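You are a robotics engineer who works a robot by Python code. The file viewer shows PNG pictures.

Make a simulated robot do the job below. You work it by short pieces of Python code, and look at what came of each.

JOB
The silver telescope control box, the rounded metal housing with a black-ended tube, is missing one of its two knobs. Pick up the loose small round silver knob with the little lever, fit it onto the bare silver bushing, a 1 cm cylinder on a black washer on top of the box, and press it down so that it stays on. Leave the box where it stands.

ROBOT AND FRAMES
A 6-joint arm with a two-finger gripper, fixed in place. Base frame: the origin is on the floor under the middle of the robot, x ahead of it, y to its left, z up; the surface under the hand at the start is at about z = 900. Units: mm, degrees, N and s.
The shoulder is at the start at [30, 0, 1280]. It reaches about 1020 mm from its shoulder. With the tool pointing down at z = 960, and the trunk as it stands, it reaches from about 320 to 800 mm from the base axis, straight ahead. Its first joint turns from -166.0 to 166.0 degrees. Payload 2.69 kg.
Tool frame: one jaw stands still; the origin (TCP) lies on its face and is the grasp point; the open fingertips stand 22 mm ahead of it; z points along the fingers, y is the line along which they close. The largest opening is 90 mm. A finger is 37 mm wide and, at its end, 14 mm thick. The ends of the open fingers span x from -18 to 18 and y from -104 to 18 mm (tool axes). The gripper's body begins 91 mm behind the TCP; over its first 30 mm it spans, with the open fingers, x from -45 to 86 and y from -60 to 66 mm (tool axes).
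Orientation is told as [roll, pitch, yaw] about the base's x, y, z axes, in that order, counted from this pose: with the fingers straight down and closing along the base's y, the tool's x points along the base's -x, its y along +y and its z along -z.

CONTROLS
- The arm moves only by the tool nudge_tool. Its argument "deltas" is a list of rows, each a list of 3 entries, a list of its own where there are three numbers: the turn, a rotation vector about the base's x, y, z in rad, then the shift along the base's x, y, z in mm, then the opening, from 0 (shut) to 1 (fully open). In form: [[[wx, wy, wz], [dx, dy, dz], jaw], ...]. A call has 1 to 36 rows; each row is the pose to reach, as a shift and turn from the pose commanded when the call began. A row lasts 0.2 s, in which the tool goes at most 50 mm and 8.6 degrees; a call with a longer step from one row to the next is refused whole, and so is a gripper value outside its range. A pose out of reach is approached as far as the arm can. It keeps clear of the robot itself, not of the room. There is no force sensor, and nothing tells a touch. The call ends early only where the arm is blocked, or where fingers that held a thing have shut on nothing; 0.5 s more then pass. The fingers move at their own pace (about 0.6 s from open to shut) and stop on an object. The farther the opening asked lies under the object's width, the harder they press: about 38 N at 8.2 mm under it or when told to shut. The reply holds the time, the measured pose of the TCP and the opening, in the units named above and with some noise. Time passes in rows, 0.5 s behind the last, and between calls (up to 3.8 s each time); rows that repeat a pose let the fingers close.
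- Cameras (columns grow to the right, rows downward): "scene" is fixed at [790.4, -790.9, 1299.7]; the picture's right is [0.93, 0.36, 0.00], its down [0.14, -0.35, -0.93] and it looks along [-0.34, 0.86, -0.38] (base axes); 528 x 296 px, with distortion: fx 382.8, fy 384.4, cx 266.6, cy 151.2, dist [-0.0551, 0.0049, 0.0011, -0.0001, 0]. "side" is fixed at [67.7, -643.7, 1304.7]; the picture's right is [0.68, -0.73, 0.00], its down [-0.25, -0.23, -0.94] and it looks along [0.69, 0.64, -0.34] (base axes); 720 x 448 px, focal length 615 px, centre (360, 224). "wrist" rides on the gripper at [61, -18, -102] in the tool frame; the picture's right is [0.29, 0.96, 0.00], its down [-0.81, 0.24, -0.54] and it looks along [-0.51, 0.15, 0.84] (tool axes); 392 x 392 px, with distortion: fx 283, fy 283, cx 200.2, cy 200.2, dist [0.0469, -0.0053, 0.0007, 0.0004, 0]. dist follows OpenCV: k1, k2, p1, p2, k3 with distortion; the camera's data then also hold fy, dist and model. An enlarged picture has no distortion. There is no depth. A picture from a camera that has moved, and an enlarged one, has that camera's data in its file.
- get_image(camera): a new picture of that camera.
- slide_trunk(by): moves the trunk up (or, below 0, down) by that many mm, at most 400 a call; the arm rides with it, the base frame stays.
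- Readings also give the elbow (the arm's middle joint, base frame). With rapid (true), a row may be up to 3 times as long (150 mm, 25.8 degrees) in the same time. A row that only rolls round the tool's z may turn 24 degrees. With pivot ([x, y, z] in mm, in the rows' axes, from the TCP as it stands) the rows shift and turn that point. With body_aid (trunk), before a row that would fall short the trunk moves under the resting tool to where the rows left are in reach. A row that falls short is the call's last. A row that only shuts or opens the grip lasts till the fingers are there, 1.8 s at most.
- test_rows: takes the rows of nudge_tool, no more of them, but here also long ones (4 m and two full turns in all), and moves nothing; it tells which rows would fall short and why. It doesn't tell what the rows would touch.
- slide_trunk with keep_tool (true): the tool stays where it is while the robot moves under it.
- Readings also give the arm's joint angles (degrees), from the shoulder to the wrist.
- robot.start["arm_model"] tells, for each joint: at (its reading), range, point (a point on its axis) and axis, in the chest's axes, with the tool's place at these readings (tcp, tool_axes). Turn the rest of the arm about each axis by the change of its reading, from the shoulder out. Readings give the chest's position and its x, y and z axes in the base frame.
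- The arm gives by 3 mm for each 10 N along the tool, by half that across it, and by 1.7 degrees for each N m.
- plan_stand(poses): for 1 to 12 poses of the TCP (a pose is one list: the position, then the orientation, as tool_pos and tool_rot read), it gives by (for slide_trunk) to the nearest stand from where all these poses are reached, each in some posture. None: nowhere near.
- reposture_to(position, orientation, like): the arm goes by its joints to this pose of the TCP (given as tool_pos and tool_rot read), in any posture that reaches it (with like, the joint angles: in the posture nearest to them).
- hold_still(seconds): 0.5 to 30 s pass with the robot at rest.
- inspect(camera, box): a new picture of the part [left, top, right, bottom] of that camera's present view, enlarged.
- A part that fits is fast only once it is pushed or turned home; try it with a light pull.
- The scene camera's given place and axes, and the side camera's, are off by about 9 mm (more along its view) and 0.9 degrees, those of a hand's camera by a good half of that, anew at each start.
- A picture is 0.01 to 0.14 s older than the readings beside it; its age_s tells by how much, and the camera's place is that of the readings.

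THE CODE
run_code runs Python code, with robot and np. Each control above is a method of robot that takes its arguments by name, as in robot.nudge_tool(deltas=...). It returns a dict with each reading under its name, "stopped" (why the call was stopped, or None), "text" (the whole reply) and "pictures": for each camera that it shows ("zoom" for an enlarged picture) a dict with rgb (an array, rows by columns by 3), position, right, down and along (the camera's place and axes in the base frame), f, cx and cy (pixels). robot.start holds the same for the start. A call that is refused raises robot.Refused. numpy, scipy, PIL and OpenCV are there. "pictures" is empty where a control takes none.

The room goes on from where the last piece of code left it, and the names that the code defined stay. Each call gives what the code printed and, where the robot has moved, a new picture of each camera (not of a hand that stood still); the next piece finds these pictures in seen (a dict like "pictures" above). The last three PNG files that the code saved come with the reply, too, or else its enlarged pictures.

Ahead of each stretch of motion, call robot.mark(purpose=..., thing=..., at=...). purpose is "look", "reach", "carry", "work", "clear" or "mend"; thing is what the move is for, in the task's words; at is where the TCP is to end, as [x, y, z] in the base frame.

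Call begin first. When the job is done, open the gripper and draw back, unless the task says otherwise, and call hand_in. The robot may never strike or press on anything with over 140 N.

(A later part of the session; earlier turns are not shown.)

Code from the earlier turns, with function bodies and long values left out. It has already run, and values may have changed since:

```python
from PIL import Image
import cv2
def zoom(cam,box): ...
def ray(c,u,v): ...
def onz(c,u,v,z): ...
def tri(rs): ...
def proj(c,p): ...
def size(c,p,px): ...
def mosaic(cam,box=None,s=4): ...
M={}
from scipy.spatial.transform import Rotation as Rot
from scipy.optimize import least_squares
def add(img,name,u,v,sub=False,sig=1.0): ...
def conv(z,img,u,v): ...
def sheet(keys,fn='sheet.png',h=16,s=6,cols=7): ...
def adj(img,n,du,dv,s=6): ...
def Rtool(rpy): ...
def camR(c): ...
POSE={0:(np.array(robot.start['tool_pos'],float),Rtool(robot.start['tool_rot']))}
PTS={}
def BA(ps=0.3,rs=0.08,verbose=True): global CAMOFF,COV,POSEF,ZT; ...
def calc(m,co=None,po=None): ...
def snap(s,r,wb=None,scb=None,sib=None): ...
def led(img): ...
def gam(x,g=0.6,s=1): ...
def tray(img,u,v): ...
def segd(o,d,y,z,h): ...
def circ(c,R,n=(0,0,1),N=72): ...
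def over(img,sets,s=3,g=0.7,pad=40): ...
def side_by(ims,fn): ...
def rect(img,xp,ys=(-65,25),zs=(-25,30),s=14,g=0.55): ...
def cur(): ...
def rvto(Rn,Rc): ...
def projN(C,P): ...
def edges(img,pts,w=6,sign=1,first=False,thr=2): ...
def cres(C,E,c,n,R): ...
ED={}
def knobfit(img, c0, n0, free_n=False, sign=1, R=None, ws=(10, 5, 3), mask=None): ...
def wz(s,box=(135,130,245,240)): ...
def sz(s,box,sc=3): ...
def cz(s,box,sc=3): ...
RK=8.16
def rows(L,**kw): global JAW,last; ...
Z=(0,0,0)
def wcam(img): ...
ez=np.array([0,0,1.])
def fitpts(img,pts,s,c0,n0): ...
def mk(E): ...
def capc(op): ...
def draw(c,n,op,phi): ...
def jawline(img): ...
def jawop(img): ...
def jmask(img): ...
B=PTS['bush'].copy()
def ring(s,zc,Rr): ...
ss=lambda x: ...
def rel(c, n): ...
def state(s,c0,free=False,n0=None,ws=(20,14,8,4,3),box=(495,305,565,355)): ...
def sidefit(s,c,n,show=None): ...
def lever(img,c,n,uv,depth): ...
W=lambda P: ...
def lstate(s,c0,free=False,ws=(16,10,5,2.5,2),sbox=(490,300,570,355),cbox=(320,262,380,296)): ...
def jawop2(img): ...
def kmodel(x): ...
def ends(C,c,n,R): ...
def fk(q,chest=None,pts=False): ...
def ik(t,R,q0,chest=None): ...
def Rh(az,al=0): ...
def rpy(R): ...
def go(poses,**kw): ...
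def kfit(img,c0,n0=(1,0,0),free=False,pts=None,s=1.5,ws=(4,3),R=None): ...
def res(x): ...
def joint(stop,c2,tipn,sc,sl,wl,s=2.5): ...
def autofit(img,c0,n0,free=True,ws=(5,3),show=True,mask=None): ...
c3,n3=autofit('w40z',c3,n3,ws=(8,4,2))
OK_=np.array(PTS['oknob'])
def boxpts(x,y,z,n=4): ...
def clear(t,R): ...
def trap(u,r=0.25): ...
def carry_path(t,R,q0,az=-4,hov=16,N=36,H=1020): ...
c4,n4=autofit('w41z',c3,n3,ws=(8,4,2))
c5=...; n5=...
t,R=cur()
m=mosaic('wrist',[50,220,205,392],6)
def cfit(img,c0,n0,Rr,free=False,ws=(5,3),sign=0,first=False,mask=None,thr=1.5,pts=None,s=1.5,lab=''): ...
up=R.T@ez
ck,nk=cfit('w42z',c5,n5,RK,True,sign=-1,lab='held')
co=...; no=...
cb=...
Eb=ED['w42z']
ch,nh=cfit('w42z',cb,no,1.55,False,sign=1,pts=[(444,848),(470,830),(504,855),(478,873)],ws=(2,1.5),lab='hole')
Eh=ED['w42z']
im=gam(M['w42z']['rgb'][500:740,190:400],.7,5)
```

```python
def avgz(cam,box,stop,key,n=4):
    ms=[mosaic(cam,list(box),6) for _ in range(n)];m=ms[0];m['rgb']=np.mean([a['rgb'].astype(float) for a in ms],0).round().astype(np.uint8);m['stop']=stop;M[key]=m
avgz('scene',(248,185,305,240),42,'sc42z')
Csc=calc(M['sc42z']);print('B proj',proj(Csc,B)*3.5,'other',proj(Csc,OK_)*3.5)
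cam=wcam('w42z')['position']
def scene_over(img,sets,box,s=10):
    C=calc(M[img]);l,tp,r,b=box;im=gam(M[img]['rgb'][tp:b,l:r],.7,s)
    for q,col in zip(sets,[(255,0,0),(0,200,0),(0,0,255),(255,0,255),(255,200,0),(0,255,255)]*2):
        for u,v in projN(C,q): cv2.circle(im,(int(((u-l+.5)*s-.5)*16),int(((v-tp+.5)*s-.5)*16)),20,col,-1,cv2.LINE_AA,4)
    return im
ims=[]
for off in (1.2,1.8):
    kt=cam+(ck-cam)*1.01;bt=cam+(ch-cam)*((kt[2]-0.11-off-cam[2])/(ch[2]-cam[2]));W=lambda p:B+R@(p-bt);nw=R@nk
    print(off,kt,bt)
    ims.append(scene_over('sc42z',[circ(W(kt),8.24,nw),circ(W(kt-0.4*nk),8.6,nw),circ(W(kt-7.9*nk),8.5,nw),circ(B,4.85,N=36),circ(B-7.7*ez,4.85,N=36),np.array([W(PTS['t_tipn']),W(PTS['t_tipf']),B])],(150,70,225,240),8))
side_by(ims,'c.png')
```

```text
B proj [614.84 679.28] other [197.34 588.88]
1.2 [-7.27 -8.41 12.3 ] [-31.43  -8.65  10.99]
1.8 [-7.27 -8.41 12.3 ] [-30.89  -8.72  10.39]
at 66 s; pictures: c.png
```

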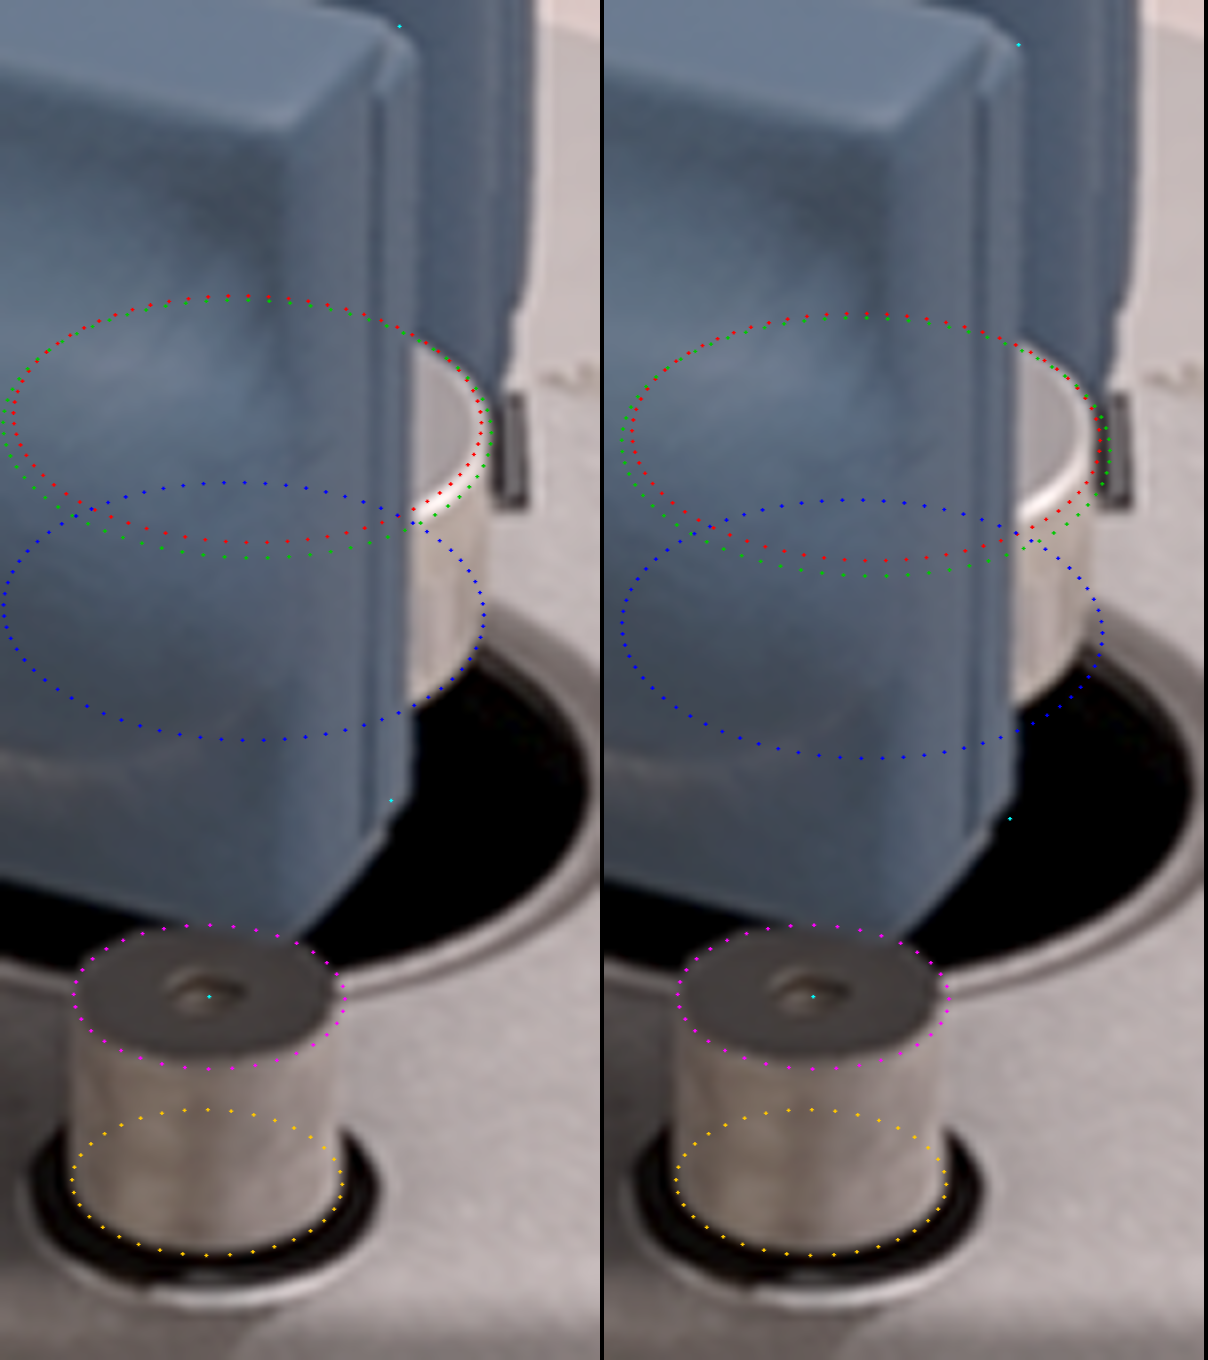

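```python
cam=wcam('w42z')['position'];DH=3.66
bt=cam+(ch-cam)*((co+DH*no-cam)@no/((ch-cam)@no));print('bush',bt)
C=wcam('w42z');RB=4.785
def near_arc(c,Rr,n,half=80,N=120):
    a=np.array([0,0,-1.]);a=a-(a@n)*n;a/=np.linalg.norm(a);b=np.cross(n,a);th=np.radians(np.linspace(-half,half,N));return c+Rr*(np.outer(np.cos(th),a)+np.outer(np.sin(th),b))
def arc_edges(img,c,Rr,n,w,sign):
    C=wcam(img);E=edges(img,projN(C,circ(c,Rr,n,N=300)),w,sign,thr=3)
    D=C['along']+np.outer((E[:,0]-C['cx'])/C['f'],C['right'])+np.outer((E[:,1]-C['cy'])/C['f'],C['down'])
    P=C['position']+D*(((c-C['position'])@n)/(D@n))[:,None];return E[(P-c)[:,2]<-0.25*Rr]
h=7.5
for w in (5,3):
    E=arc_edges('w42z',bt-h*no,RB,no,w,-1);so=least_squares(lambda x:cres(C,E,bt-x[0]*no+[0,x[1],0],no,RB),[h,0],loss='cauchy',f_scale=.03);h=so.x[0]
print('base',so.x,len(E),np.median(np.abs(so.fun)));HB=h
h=7.7
for w in (5,3):
    E=arc_edges('w42z',ck-h*nk,8.3,nk,w,1);so=least_squares(lambda x:cres(C,E,ck-x[0]*nk+[0,x[1],0],nk,x[2]),[h,0,8.3],loss='cauchy',f_scale=.03);h=so.x[0]
print('knob bottom',so.x,len(E),np.median(np.abs(so.fun)));HK=7.7
DOB=np.linalg.norm((bt-co)-DH*no);print('dist',DOB)
ST=dict(ck=ck,nk=nk,co=co,no=no,bt=bt,pose=cur())
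def measure(stop,held=True):
    POSE[stop]=cur();m=mosaic('wrist',[100,175,230,380],6);m['stop']=stop;k='w%dz'%stop;M[k]=m
    t0,R0_=ST['pose'];t1,R1=cur();mv=lambda p:R1.T@(t0+R0_@p-t1)
    ck,nk=cfit(k,ST['ck'] if held else mv(ST['ck']),ST['nk'] if held else R1.T@R0_@ST['nk'],RK,True,sign=-1,ws=(14,6,3),lab='knob');Ek=ED[k]
    c0=mv(ST['co']);co,no=cfit(k,c0,R1.T@R0_@ST['no'],RK,False,sign=-1,ws=(35,15),lab='other0',thr=8)
    co,no=cfit(k,co,no,RK,True,sign=-1,ws=(6,3),lab='other',thr=8);Eo=ED[k]
    b=mv(ST['bt'])+co-c0;C=wcam(k)
    def bb(x):
        p=np.array([0,x[0],x[1]]);p[0]=((co+DH*no-p)@no)/no[0];return p
    x=b[1:]
    for w in (9,5,3):
        E=arc_edges(k,bb(x)-HB*no,RB,no,w,-1)
        if len(E)<15: print('base not seen');break
        so=least_squares(lambda x:cres(C,E,bb(x)-HB*no,no,RB),x,loss='cauchy',f_scale=.05);x=so.x
    bt=bb(x);mo=ck-HK*nk;d=mo-bt;gap=d@no;lat=d-gap*no
    print('bush',bt,len(E),'dist err %.2f'%(np.linalg.norm(bt-co-DH*no)-DOB),'| gap %.2f'%gap,'lateral y,z',lat[1:],'tilt y,z',np.degrees(nk-no)[1:])
    ST.update(ck=ck,nk=nk,co=co,no=no,bt=bt,pose=cur(),gap=gap,lat=lat)
    im=gam(m['rgb'],.7,1.25)
    for e,col in ((Ek,(255,0,0)),(Eo,(0,255,0)),(E,(0,255,255))):
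        for u,v in e[::3]: cv2.circle(im,(int(u*20),int(v*20)),12,col,-1,cv2.LINE_AA,4)
    Image.fromarray(im).save('w.png')
measure(42)
t,R=cur();mo=ST['ck']-HK*ST['nk'];rv=np.degrees(R@np.cross(ST['nk'],ST['no']))*0.85;d=-R@ST['lat']-(ST['gap']-7)*ez;print('rv',rv,'d',d)
if np.linalg.norm(rv)<2 and np.linalg.norm(d[:2])<2 and -10.5<d[2]<-7:
    rows([(rv*s,d*s,7.4) for s in (.1,.35,.65,.9,1)],pivot=[float(a) for a in R@mo])
    measure(43)
```

```text
bush [-30.47  -8.78   9.92]
base [ 7.58 -0.01] 125 0.004574468822611699
knob bottom [7.92 0.03 8.23] 105 0.009883064435765476
dist 40.000386451672185
w42z knob [-6.71 -8.53 11.44] tilt y,z deg [1.05 0.84] 206 mad 0.009
w42z other0 [-34.23 -12.28 -29.92] tilt y,z deg [-0.12 -0.09] 240 mad 0.005
w42z other [-34.28 -12.28 -29.89] tilt y,z deg [-0.14 -0.19] 240 mad 0.005
bush [-30.48  -8.79   9.93] 125 dist err -0.02 | gap 16.07 lateral y,z [0.15 1.45] tilt y,z [1.19 1.03]
rv [-1.07 -0.81 -0.  ] d [-1.44  0.25 -9.07]
t: 66.7
tool_pos: [569.6, -256.6, 981.7]
tool_rot: [113.6, 89.3, -70.1]
opening: 15.0
joint angles: [38.6, 73.1, 0.0, 115.4, 144.8, 97.5, -5.7]
elbow: [340.6, -251.8, 1359.8]
joints allow a turn about the tool's z of: [170.0, -160.0]
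trunk travel left (down, up): [-348.0, 192.0]
chest position: [5.1, -1.3, 1278.3]
chest axes: [[1.0, 0.0, -0.0029], [0.0, 1.0, 0.0019], [0.0029, -0.0019, 1.0]]
w43z knob [-6.77 -8.51 11.52] tilt y,z deg [1.   0.83] 206 mad 0.006
w43z other0 [-25.2  -13.19 -27.88] tilt y,z deg [0.87 0.25] 237 mad 0.006
w43z other [-25.17 -13.18 -27.9 ] tilt y,z deg [0.95 0.3 ] 227 mad 0.005
bush [-21.78  -9.62  11.91] 125 dist err -0.06 | gap 7.32 lateral y,z [ 0.85 -0.53] tilt y,z [0.06 0.53]
at 67 s; pictures: scene, wrist, side, w.png
```

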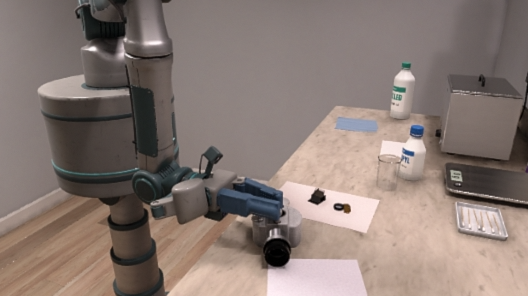

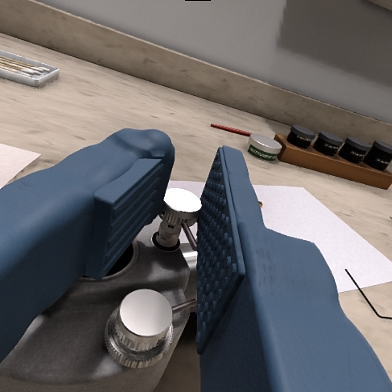

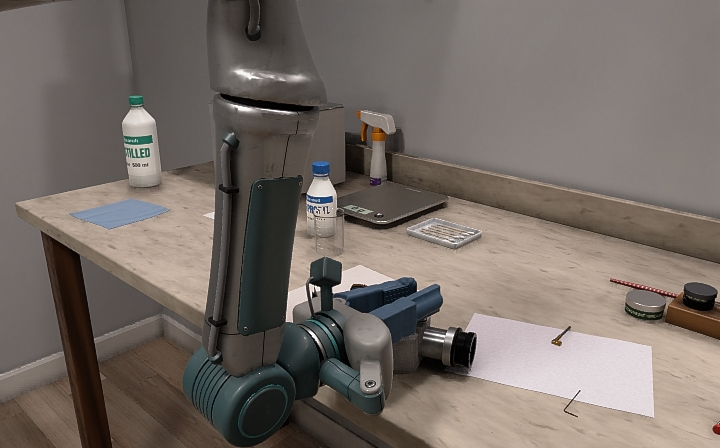

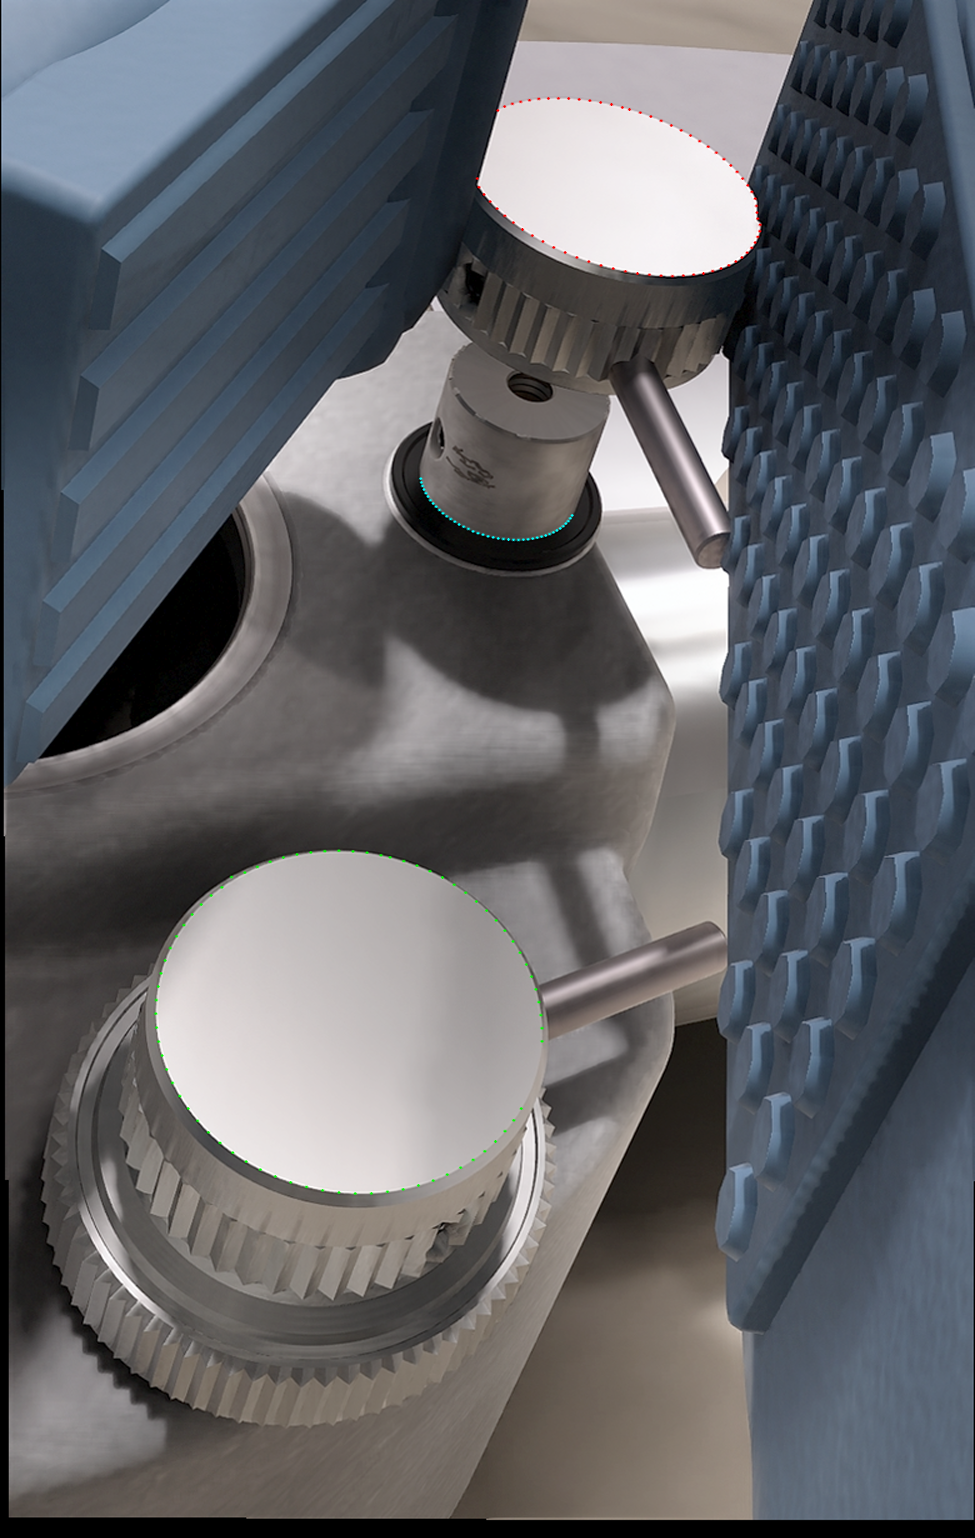

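```python
HK=7.9
t,R=cur();d=-R@ST['lat']-4*ez;print(d)
rows([(Z,d*s,7.4) for s in (.25,.7,1)])
measure(44)
```

```text
[ 0.59  0.81 -4.  ]
t: 67.6
tool_pos: [570.7, -255.5, 978.0]
tool_rot: [110.5, 89.2, -73.2]
opening: 15.0
joint angles: [38.4, 73.8, 0.0, 114.8, 145.0, 97.5, -5.7]
elbow: [341.8, -249.5, 1354.4]
joints allow a turn about the tool's z of: [170.0, -160.0]
trunk travel left (down, up): [-348.0, 192.0]
chest position: [5.1, -1.3, 1278.3]
chest axes: [[1.0, 0.0, -0.0029], [0.0, 1.0, 0.0018], [0.0029, -0.0018, 1.0]]
w44z knob [-6.76 -8.51 11.52] tilt y,z deg [1.01 0.83] 206 mad 0.007
w44z other0 [-19.78 -12.08 -28.83] tilt y,z deg [1.06 0.3 ] 235 mad 0.010
w44z other [-19.89 -12.07 -28.76] tilt y,z deg [0.95 0.17] 209 mad 0.006
bush [-16.4   -8.52  10.99] 125 dist err -0.11 | gap 1.74 lateral y,z [-0.16  0.41] tilt y,z [0.06 0.66]
at 68 s; pictures: scene, wrist, side, w.png
```

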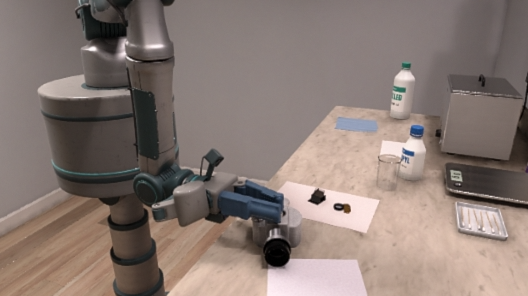

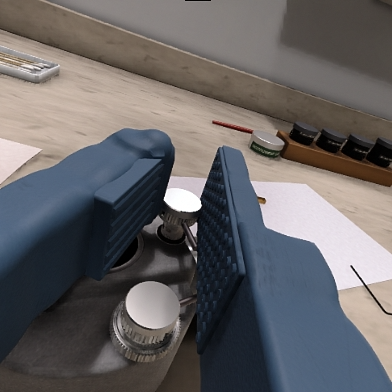

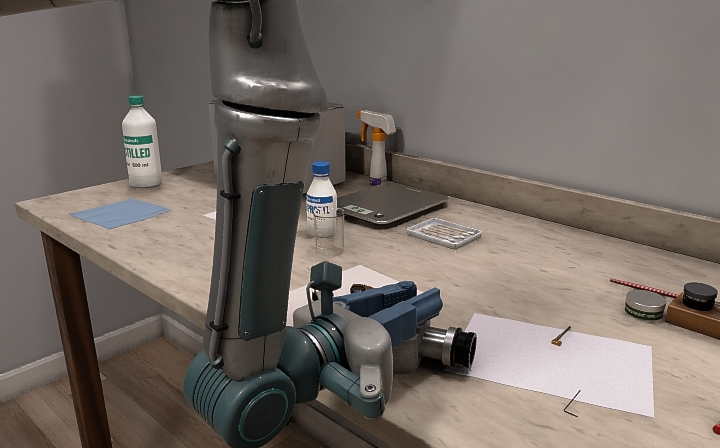

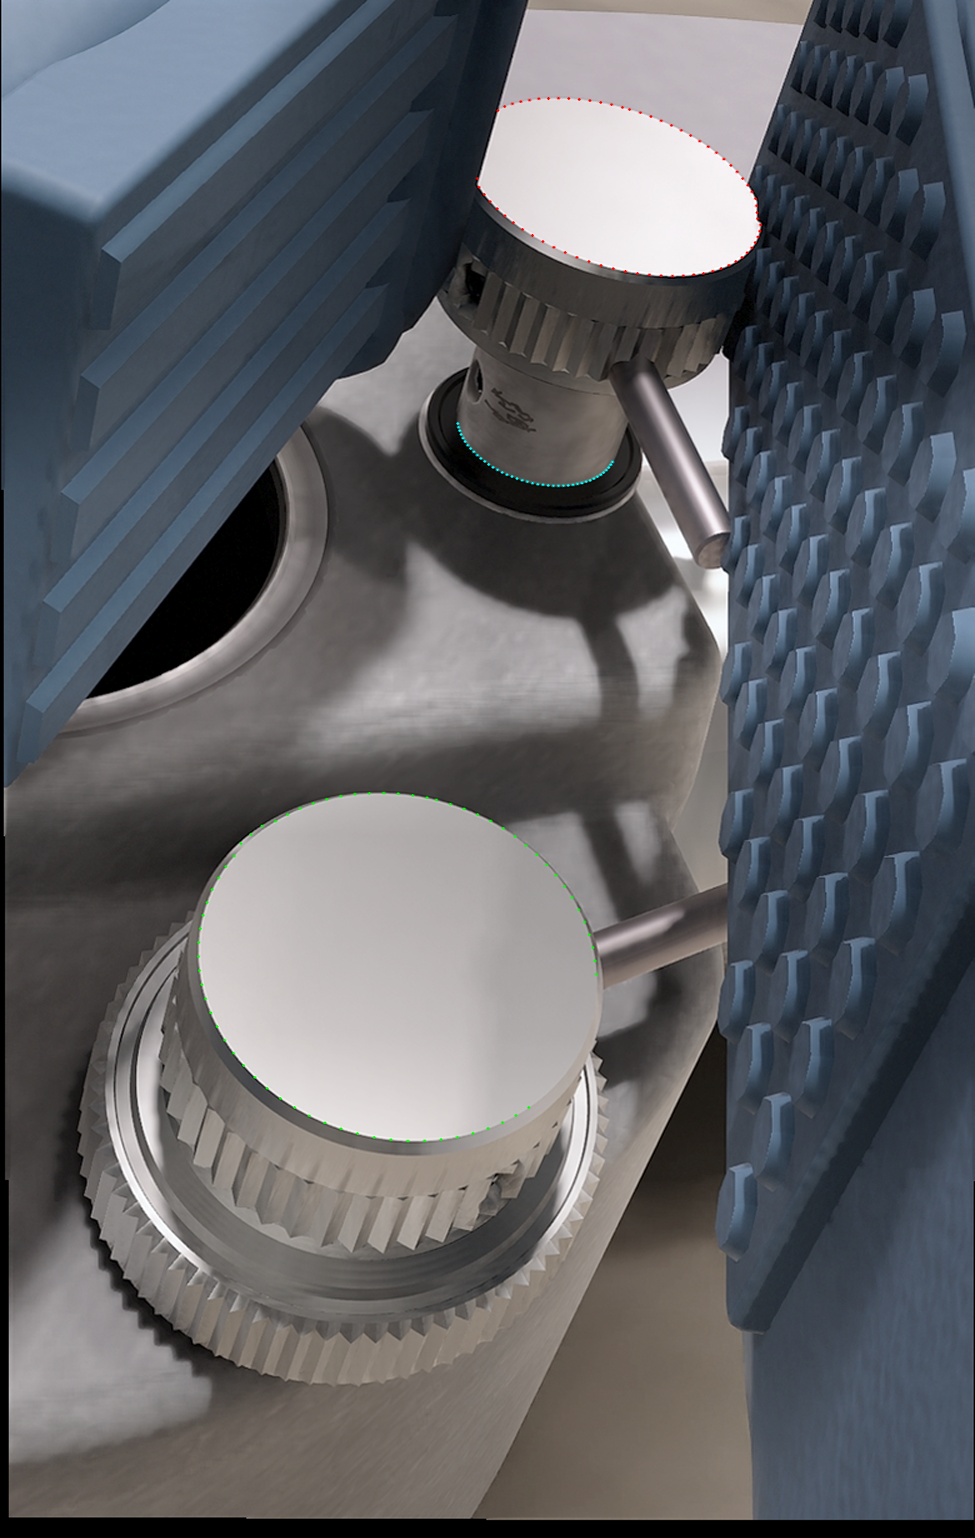

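```python
t,R=cur()
robot.mark(purpose="work",thing="small round silver knob onto the bare silver bushing",at=[float(a) for a in t-6.5*ez])
def trunk(by):
    global last
    last=robot.slide_trunk(by=by);print(last['text'])
trunk(-2.8)
measure(45)
```

```text
t: 68.2
tool_pos: [570.6, -256.1, 975.2]
tool_rot: [112.9, 89.1, -71.0]
opening: 15.0
joint angles: [38.5, 74.2, 0.0, 114.5, 144.9, 97.6, -5.8]
elbow: [342.6, -250.0, 1350.4]
trunk travel left (down, up): [-345.0, 195.0]
chest position: [5.1, -1.3, 1278.3]
chest axes: [[1.0, 0.0, -0.0029], [0.0, 1.0, 0.0019], [0.0029, -0.0019, 1.0]]
w45z knob [-6.75 -8.52 11.5 ] tilt y,z deg [1.01 0.84] 206 mad 0.007
w45z other0 [-17.43 -12.51 -28.78] tilt y,z deg [1.03 0.24] 222 mad 0.006
w45z other [-17.42 -12.51 -28.79] tilt y,z deg [1.01 0.27] 209 mad 0.006
bush [-14.01  -8.92  10.99] 125 dist err -0.08 | gap -0.64 lateral y,z [0.28 0.4 ] tilt y,z [0.01 0.57]
at 68 s; pictures: scene, wrist, side, w.png
```

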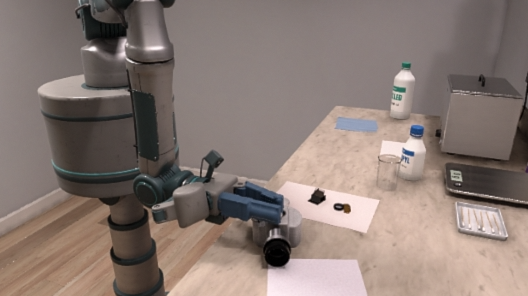

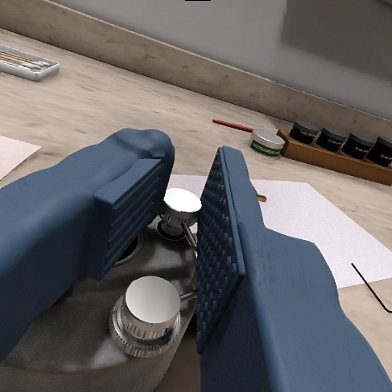

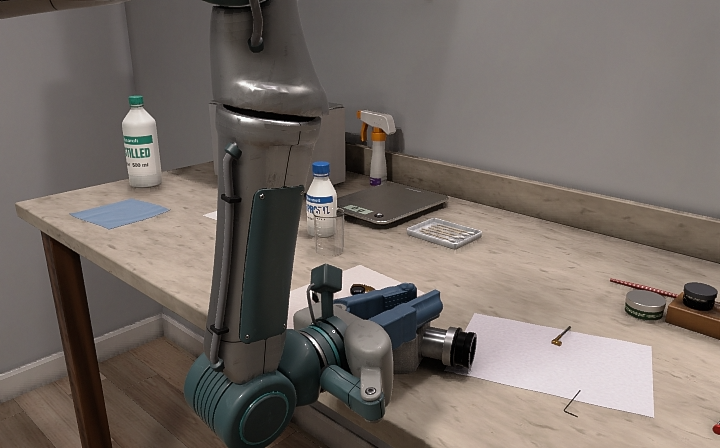

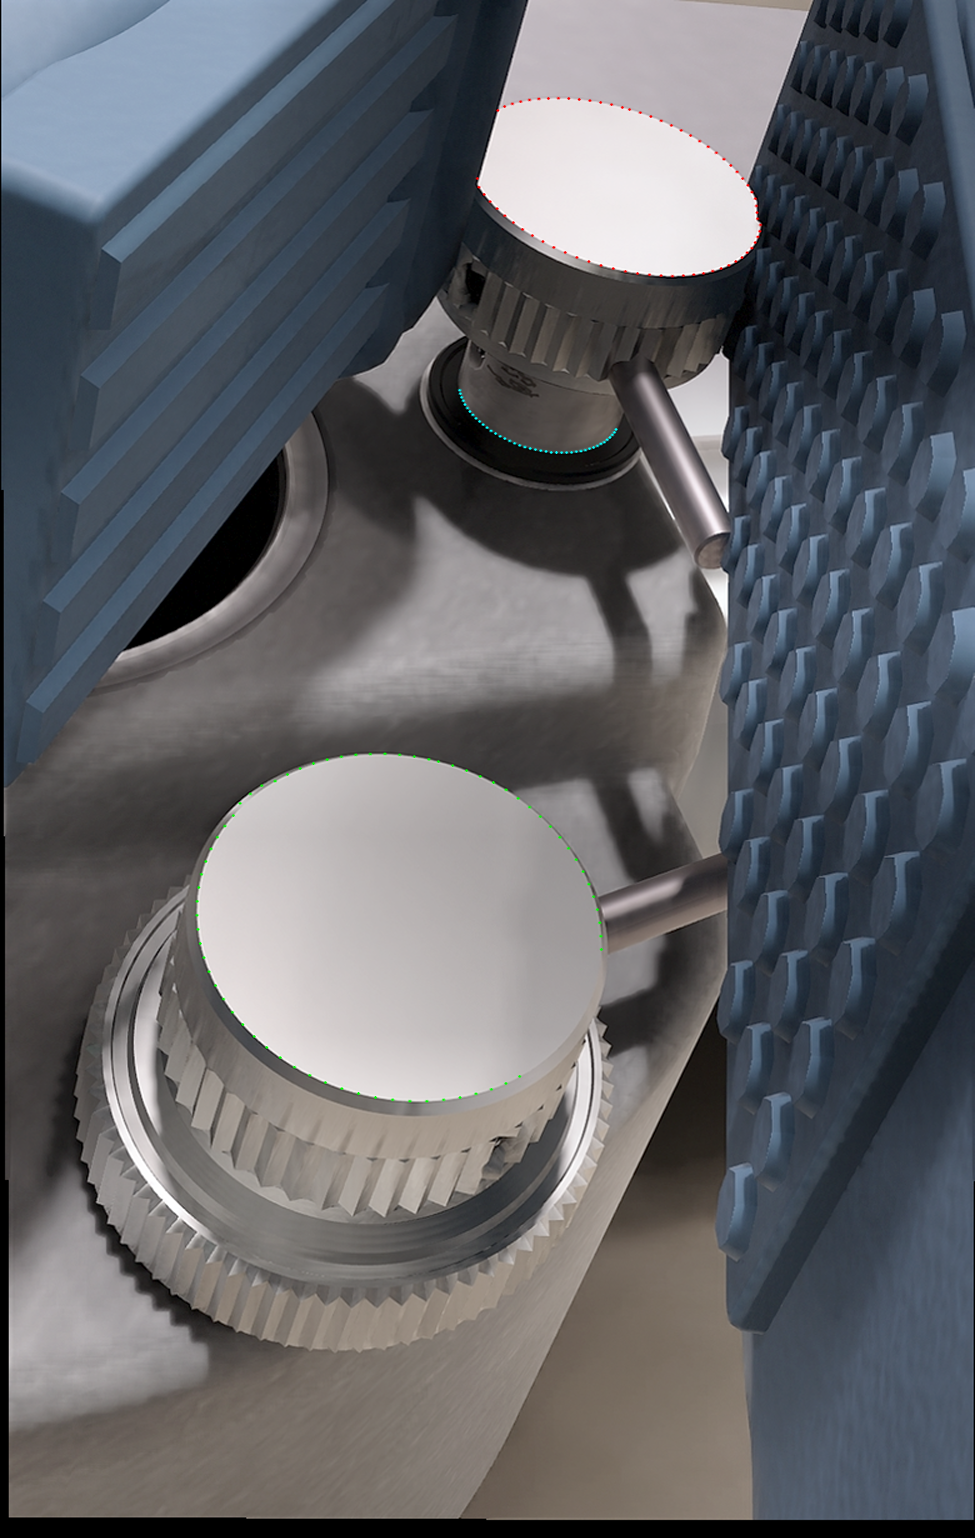

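```python
o,d=ray(wcam('w43z'),42/1.25,758/1.25);print('moving pad rear corner',o+d*(-15.3-o[0])/d[0])
o,d=ray(wcam('w43z'),338/1.25,380/1.25);print('moving pad front corner',o+d*(-15.3-o[0])/d[0])
t,R=cur();d=-R@np.array([0,0.2,0.3])-2.0*ez
rows([(Z,d*s,7.4) for s in (.35,.7,1)])
measure(46)
```

```text
moving pad rear corner [-15.3  -27.75 -26.37]
moving pad front corner [-15.3  -20.24   0.52]
t: 69.2
tool_pos: [570.9, -255.7, 973.3]
tool_rot: [110.8, 89.3, -73.2]
opening: 15.0
joint angles: [38.4, 74.5, 0.0, 114.2, 145.0, 97.6, -5.8]
elbow: [344.2, -250.7, 1352.9]
joints allow a turn about the tool's z of: [170.0, -160.0]
trunk travel left (down, up): [-345.0, 195.0]
chest position: [5.1, -1.3, 1278.3]
chest axes: [[1.0, 0.0, -0.0029], [0.0, 1.0, 0.0019], [0.0029, -0.0019, 1.0]]
w46z knob [-6.75 -8.51 11.51] tilt y,z deg [1.01 0.84] 206 mad 0.004
w46z other0 [-15.47 -11.75 -28.39] tilt y,z deg [0.83 0.17] 220 mad 0.008
w46z other [-15.37 -11.75 -28.47] tilt y,z deg [1.05 0.29] 212 mad 0.006
bush [-11.98  -8.53  11.33] 112 dist err -0.09 | gap -2.68 lateral y,z [-0.07  0.07] tilt y,z [-0.04  0.54]
at 69 s; pictures: scene, wrist, side, w.png
```

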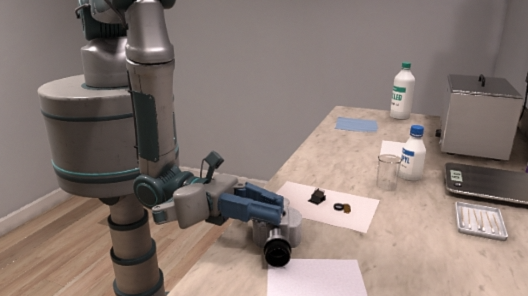

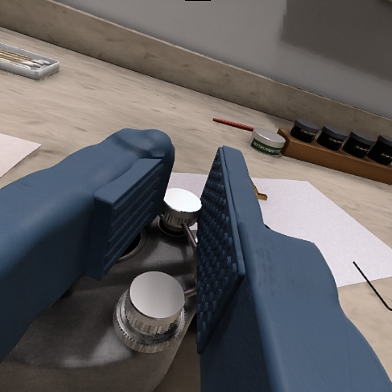

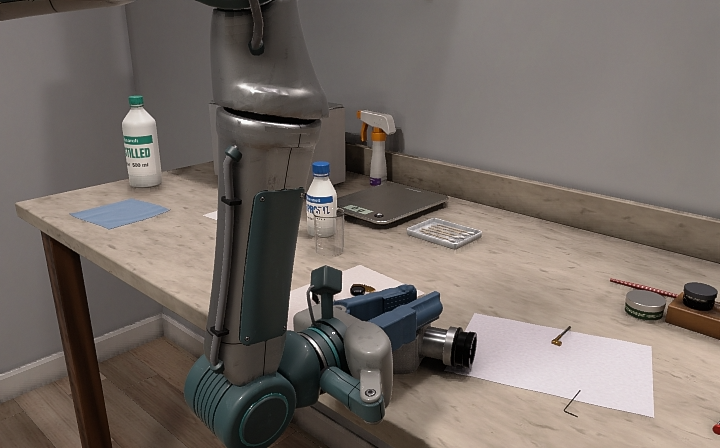

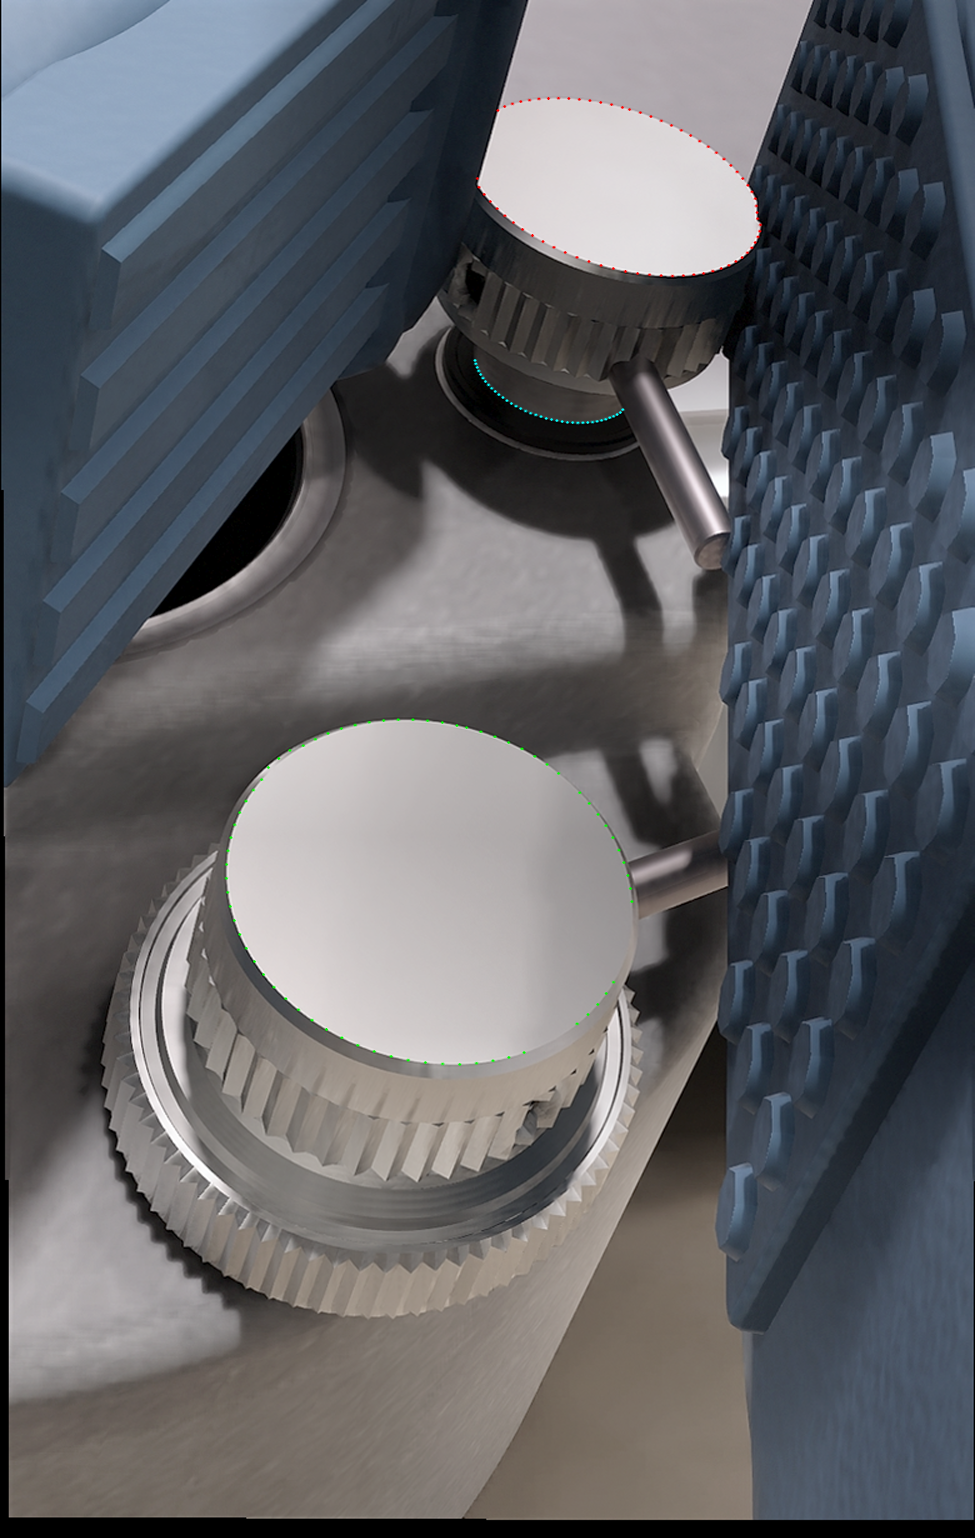

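```python
rows([(Z,-1.8*s*ez,7.4) for s in (.35,.7,1)])
measure(47)
sz(47,(375,285,460,365),2);cz(47,(240,195,305,250),3)
```

```text
t: 70.1
tool_pos: [571.0, -256.4, 970.8]
tool_rot: [111.9, 89.1, -71.7]
opening: 15.0
joint angles: [38.5, 74.8, 0.0, 113.9, 144.9, 97.6, -5.8]
elbow: [345.7, -248.8, 1348.4]
joints allow a turn about the tool's z of: [170.0, -160.0]
trunk travel left (down, up): [-345.0, 195.0]
chest position: [5.1, -1.2, 1278.3]
chest axes: [[1.0, 0.0, -0.0029], [0.0, 1.0, 0.0018], [0.0029, -0.0018, 1.0]]
w47z knob [-6.75 -8.51 11.51] tilt y,z deg [1.02 0.84] 206 mad 0.007
w47z other0 [-13.12 -12.07 -28.87] tilt y,z deg [1.23 0.38] 236 mad 0.012
w47z other [-13.16 -12.07 -28.84] tilt y,z deg [1.03 0.35] 237 mad 0.006
bush [-9.82 -8.19 11.54] 73 dist err 0.54 | gap -4.84 lateral y,z [-0.37 -0.12] tilt y,z [-0.    0.48]
at 70 s; pictures: scene, wrist, side, w.png, s.png, c.png
```

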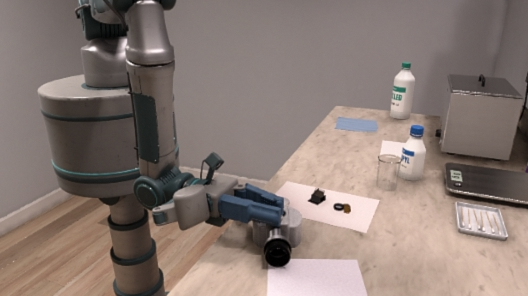

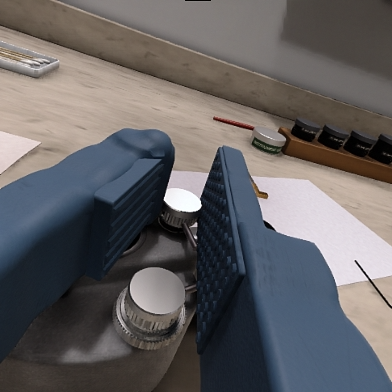

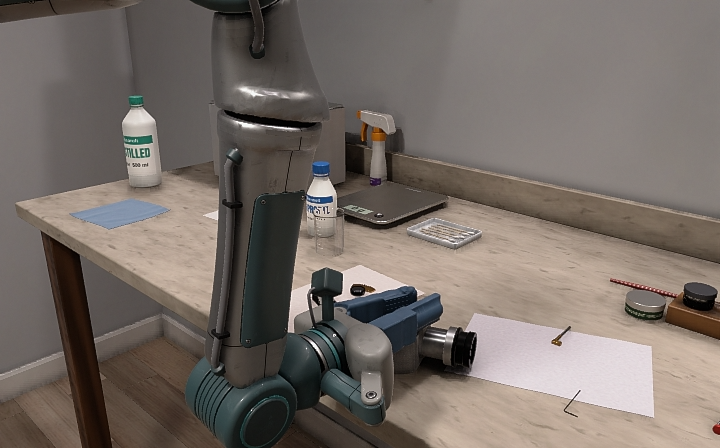

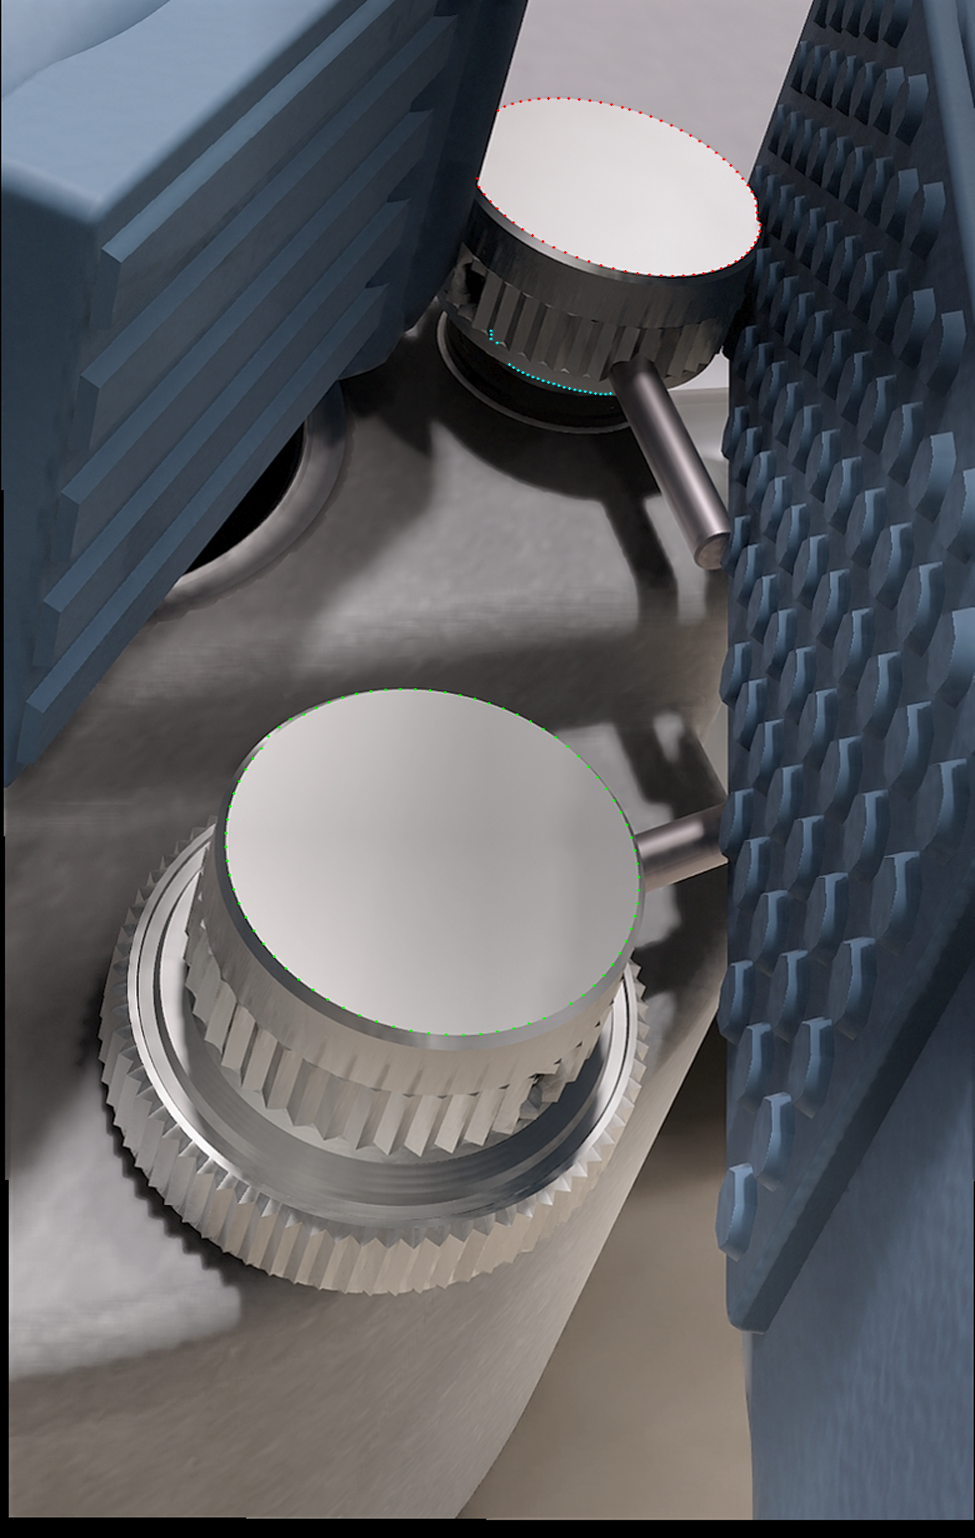

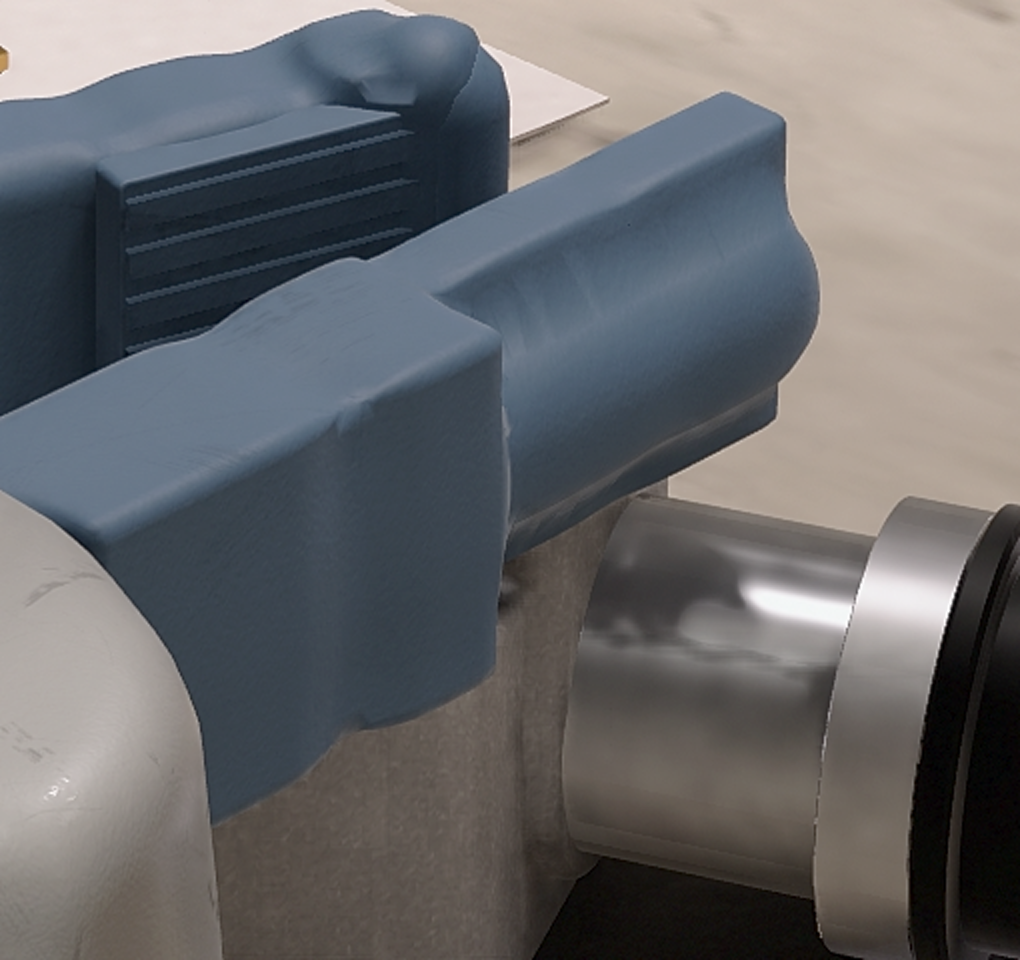

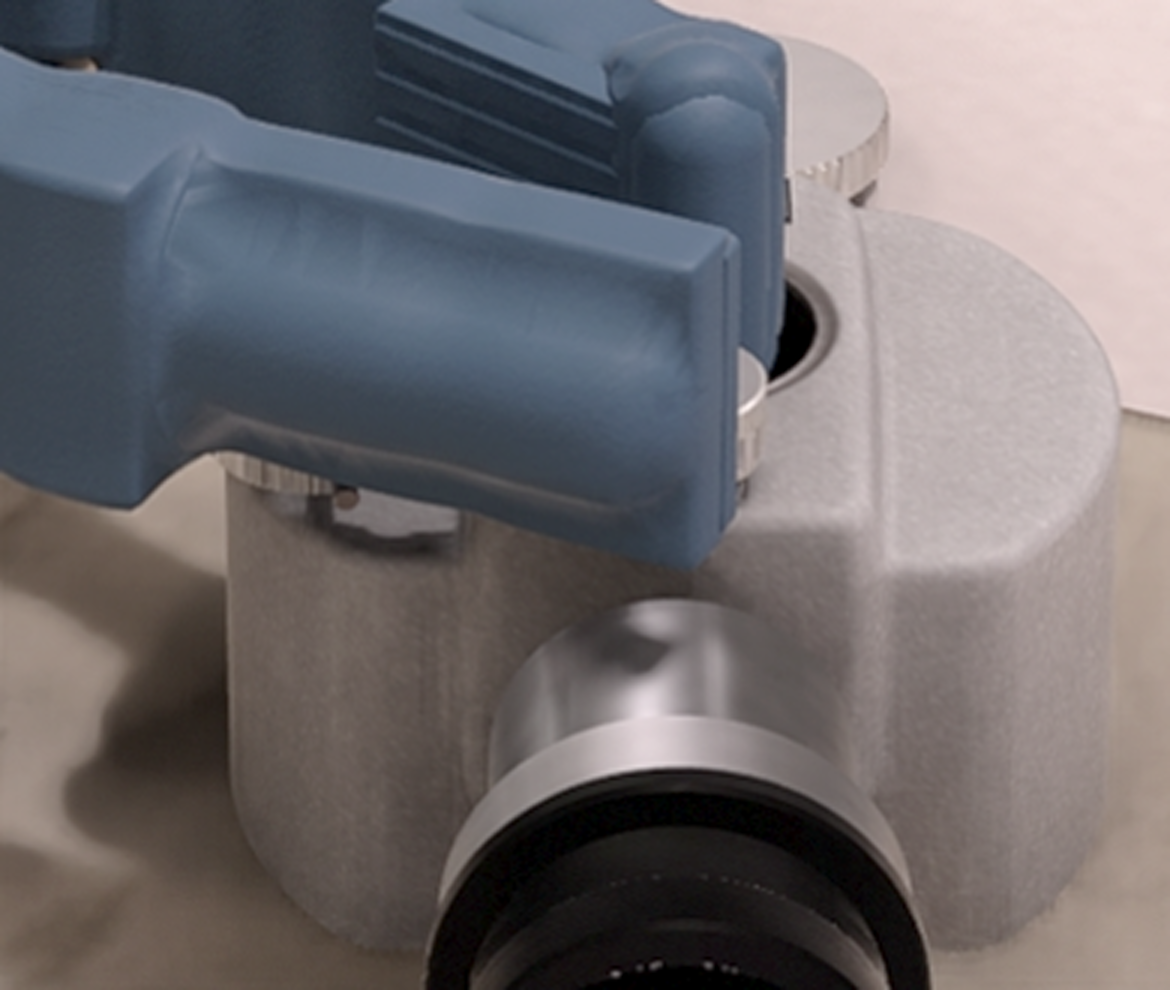

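```python
t,R=cur();BO=np.array([-11.98,-8.53,11.33])-np.array([-15.37,-11.75,-28.47]);BOw=POSE[46][1]@BO
def measure2(stop,guess=None,ws=(22,10,5,3)):
    POSE[stop]=cur();m=mosaic('wrist',[100,175,230,380],6);m['stop']=stop;k='w%dz'%stop;M[k]=m
    t0,R0_=ST['pose'];t1,R1=cur();mv=lambda p:R1.T@(t0+R0_@p-t1)
    c0=mv(ST['co']);co,no=cfit(k,c0,R1.T@R0_@ST['no'],RK,False,sign=-1,ws=(35,15),lab='other0',thr=8)
    co,no=cfit(k,co,no,RK,True,sign=-1,ws=(6,3),lab='other',thr=8);Eo=ED[k]
    g=mv(ST['ck'])+co-c0+(0 if guess is None else np.array(guess))
    ck,nk=cfit(k,g,no,RK,False,sign=-1,ws=ws[:2],lab='knob0',thr=6)
    ck,nk=cfit(k,ck,nk,RK,True,sign=-1,ws=ws[2:],lab='knob');Ek=ED[k]
    bt=co+R1.T@BOw;bt=bt+no*((co+DH*no-bt)@no);d=ck-HK*nk-bt;gap=d@no;lat=d-gap*no
    print('gap %.2f'%gap,'lateral y,z',lat[1:],'tilt y,z',np.degrees(nk-no)[1:])
    ST.update(ck=ck,nk=nk,co=co,no=no,bt=bt,pose=cur(),gap=gap,lat=lat)
    im=gam(m['rgb'],.7,1.25)
    for e,col in ((Ek,(255,0,0)),(Eo,(0,255,0))):
        for u,v in e[::3]: cv2.circle(im,(int(u*20),int(v*20)),12,col,-1,cv2.LINE_AA,4)
    Image.fromarray(im).save('w.png')
rows([(Z,Z,13.5),(Z,0.3*R[:,1],20),(Z,1.0*R[:,1]+0.4*ez,20),(Z,1.2*R[:,1]+1.0*ez,20)])
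measure2(48,guess=[-0.7,0,0])
```

```text
t: 71.6
tool_pos: [571.7, -256.5, 971.9]
tool_rot: [129.7, 89.0, -54.1]
opening: 19.6
joint angles: [38.6, 74.8, 0.0, 113.8, 144.8, 97.9, -5.8]
elbow: [343.1, -251.0, 1348.2]
joints allow a turn about the tool's z of: [170.0, -160.0]
trunk travel left (down, up): [-345.0, 195.0]
chest position: [5.1, -1.3, 1278.3]
chest axes: [[1.0, 0.0, -0.0029], [0.0, 1.0, 0.0019], [0.0029, -0.0019, 1.0]]
w48z other0 [-14.42 -12.79 -28.63] tilt y,z deg [0.96 0.66] 233 mad 0.007
w48z other [-14.37 -12.79 -28.66] tilt y,z deg [1.13 0.71] 232 mad 0.006
w48z knob0 [-10.42  -9.64  11.56] tilt y,z deg [1.13 0.71] 240 mad 0.019
w48z knob [-10.39  -9.65  11.5 ] tilt y,z deg [0.89 0.77] 240 mad 0.007
gap -7.01 lateral y,z [-0.2   0.34] tilt y,z [-0.24  0.06]
at 72 s; pictures: scene, wrist, side, w.png
```

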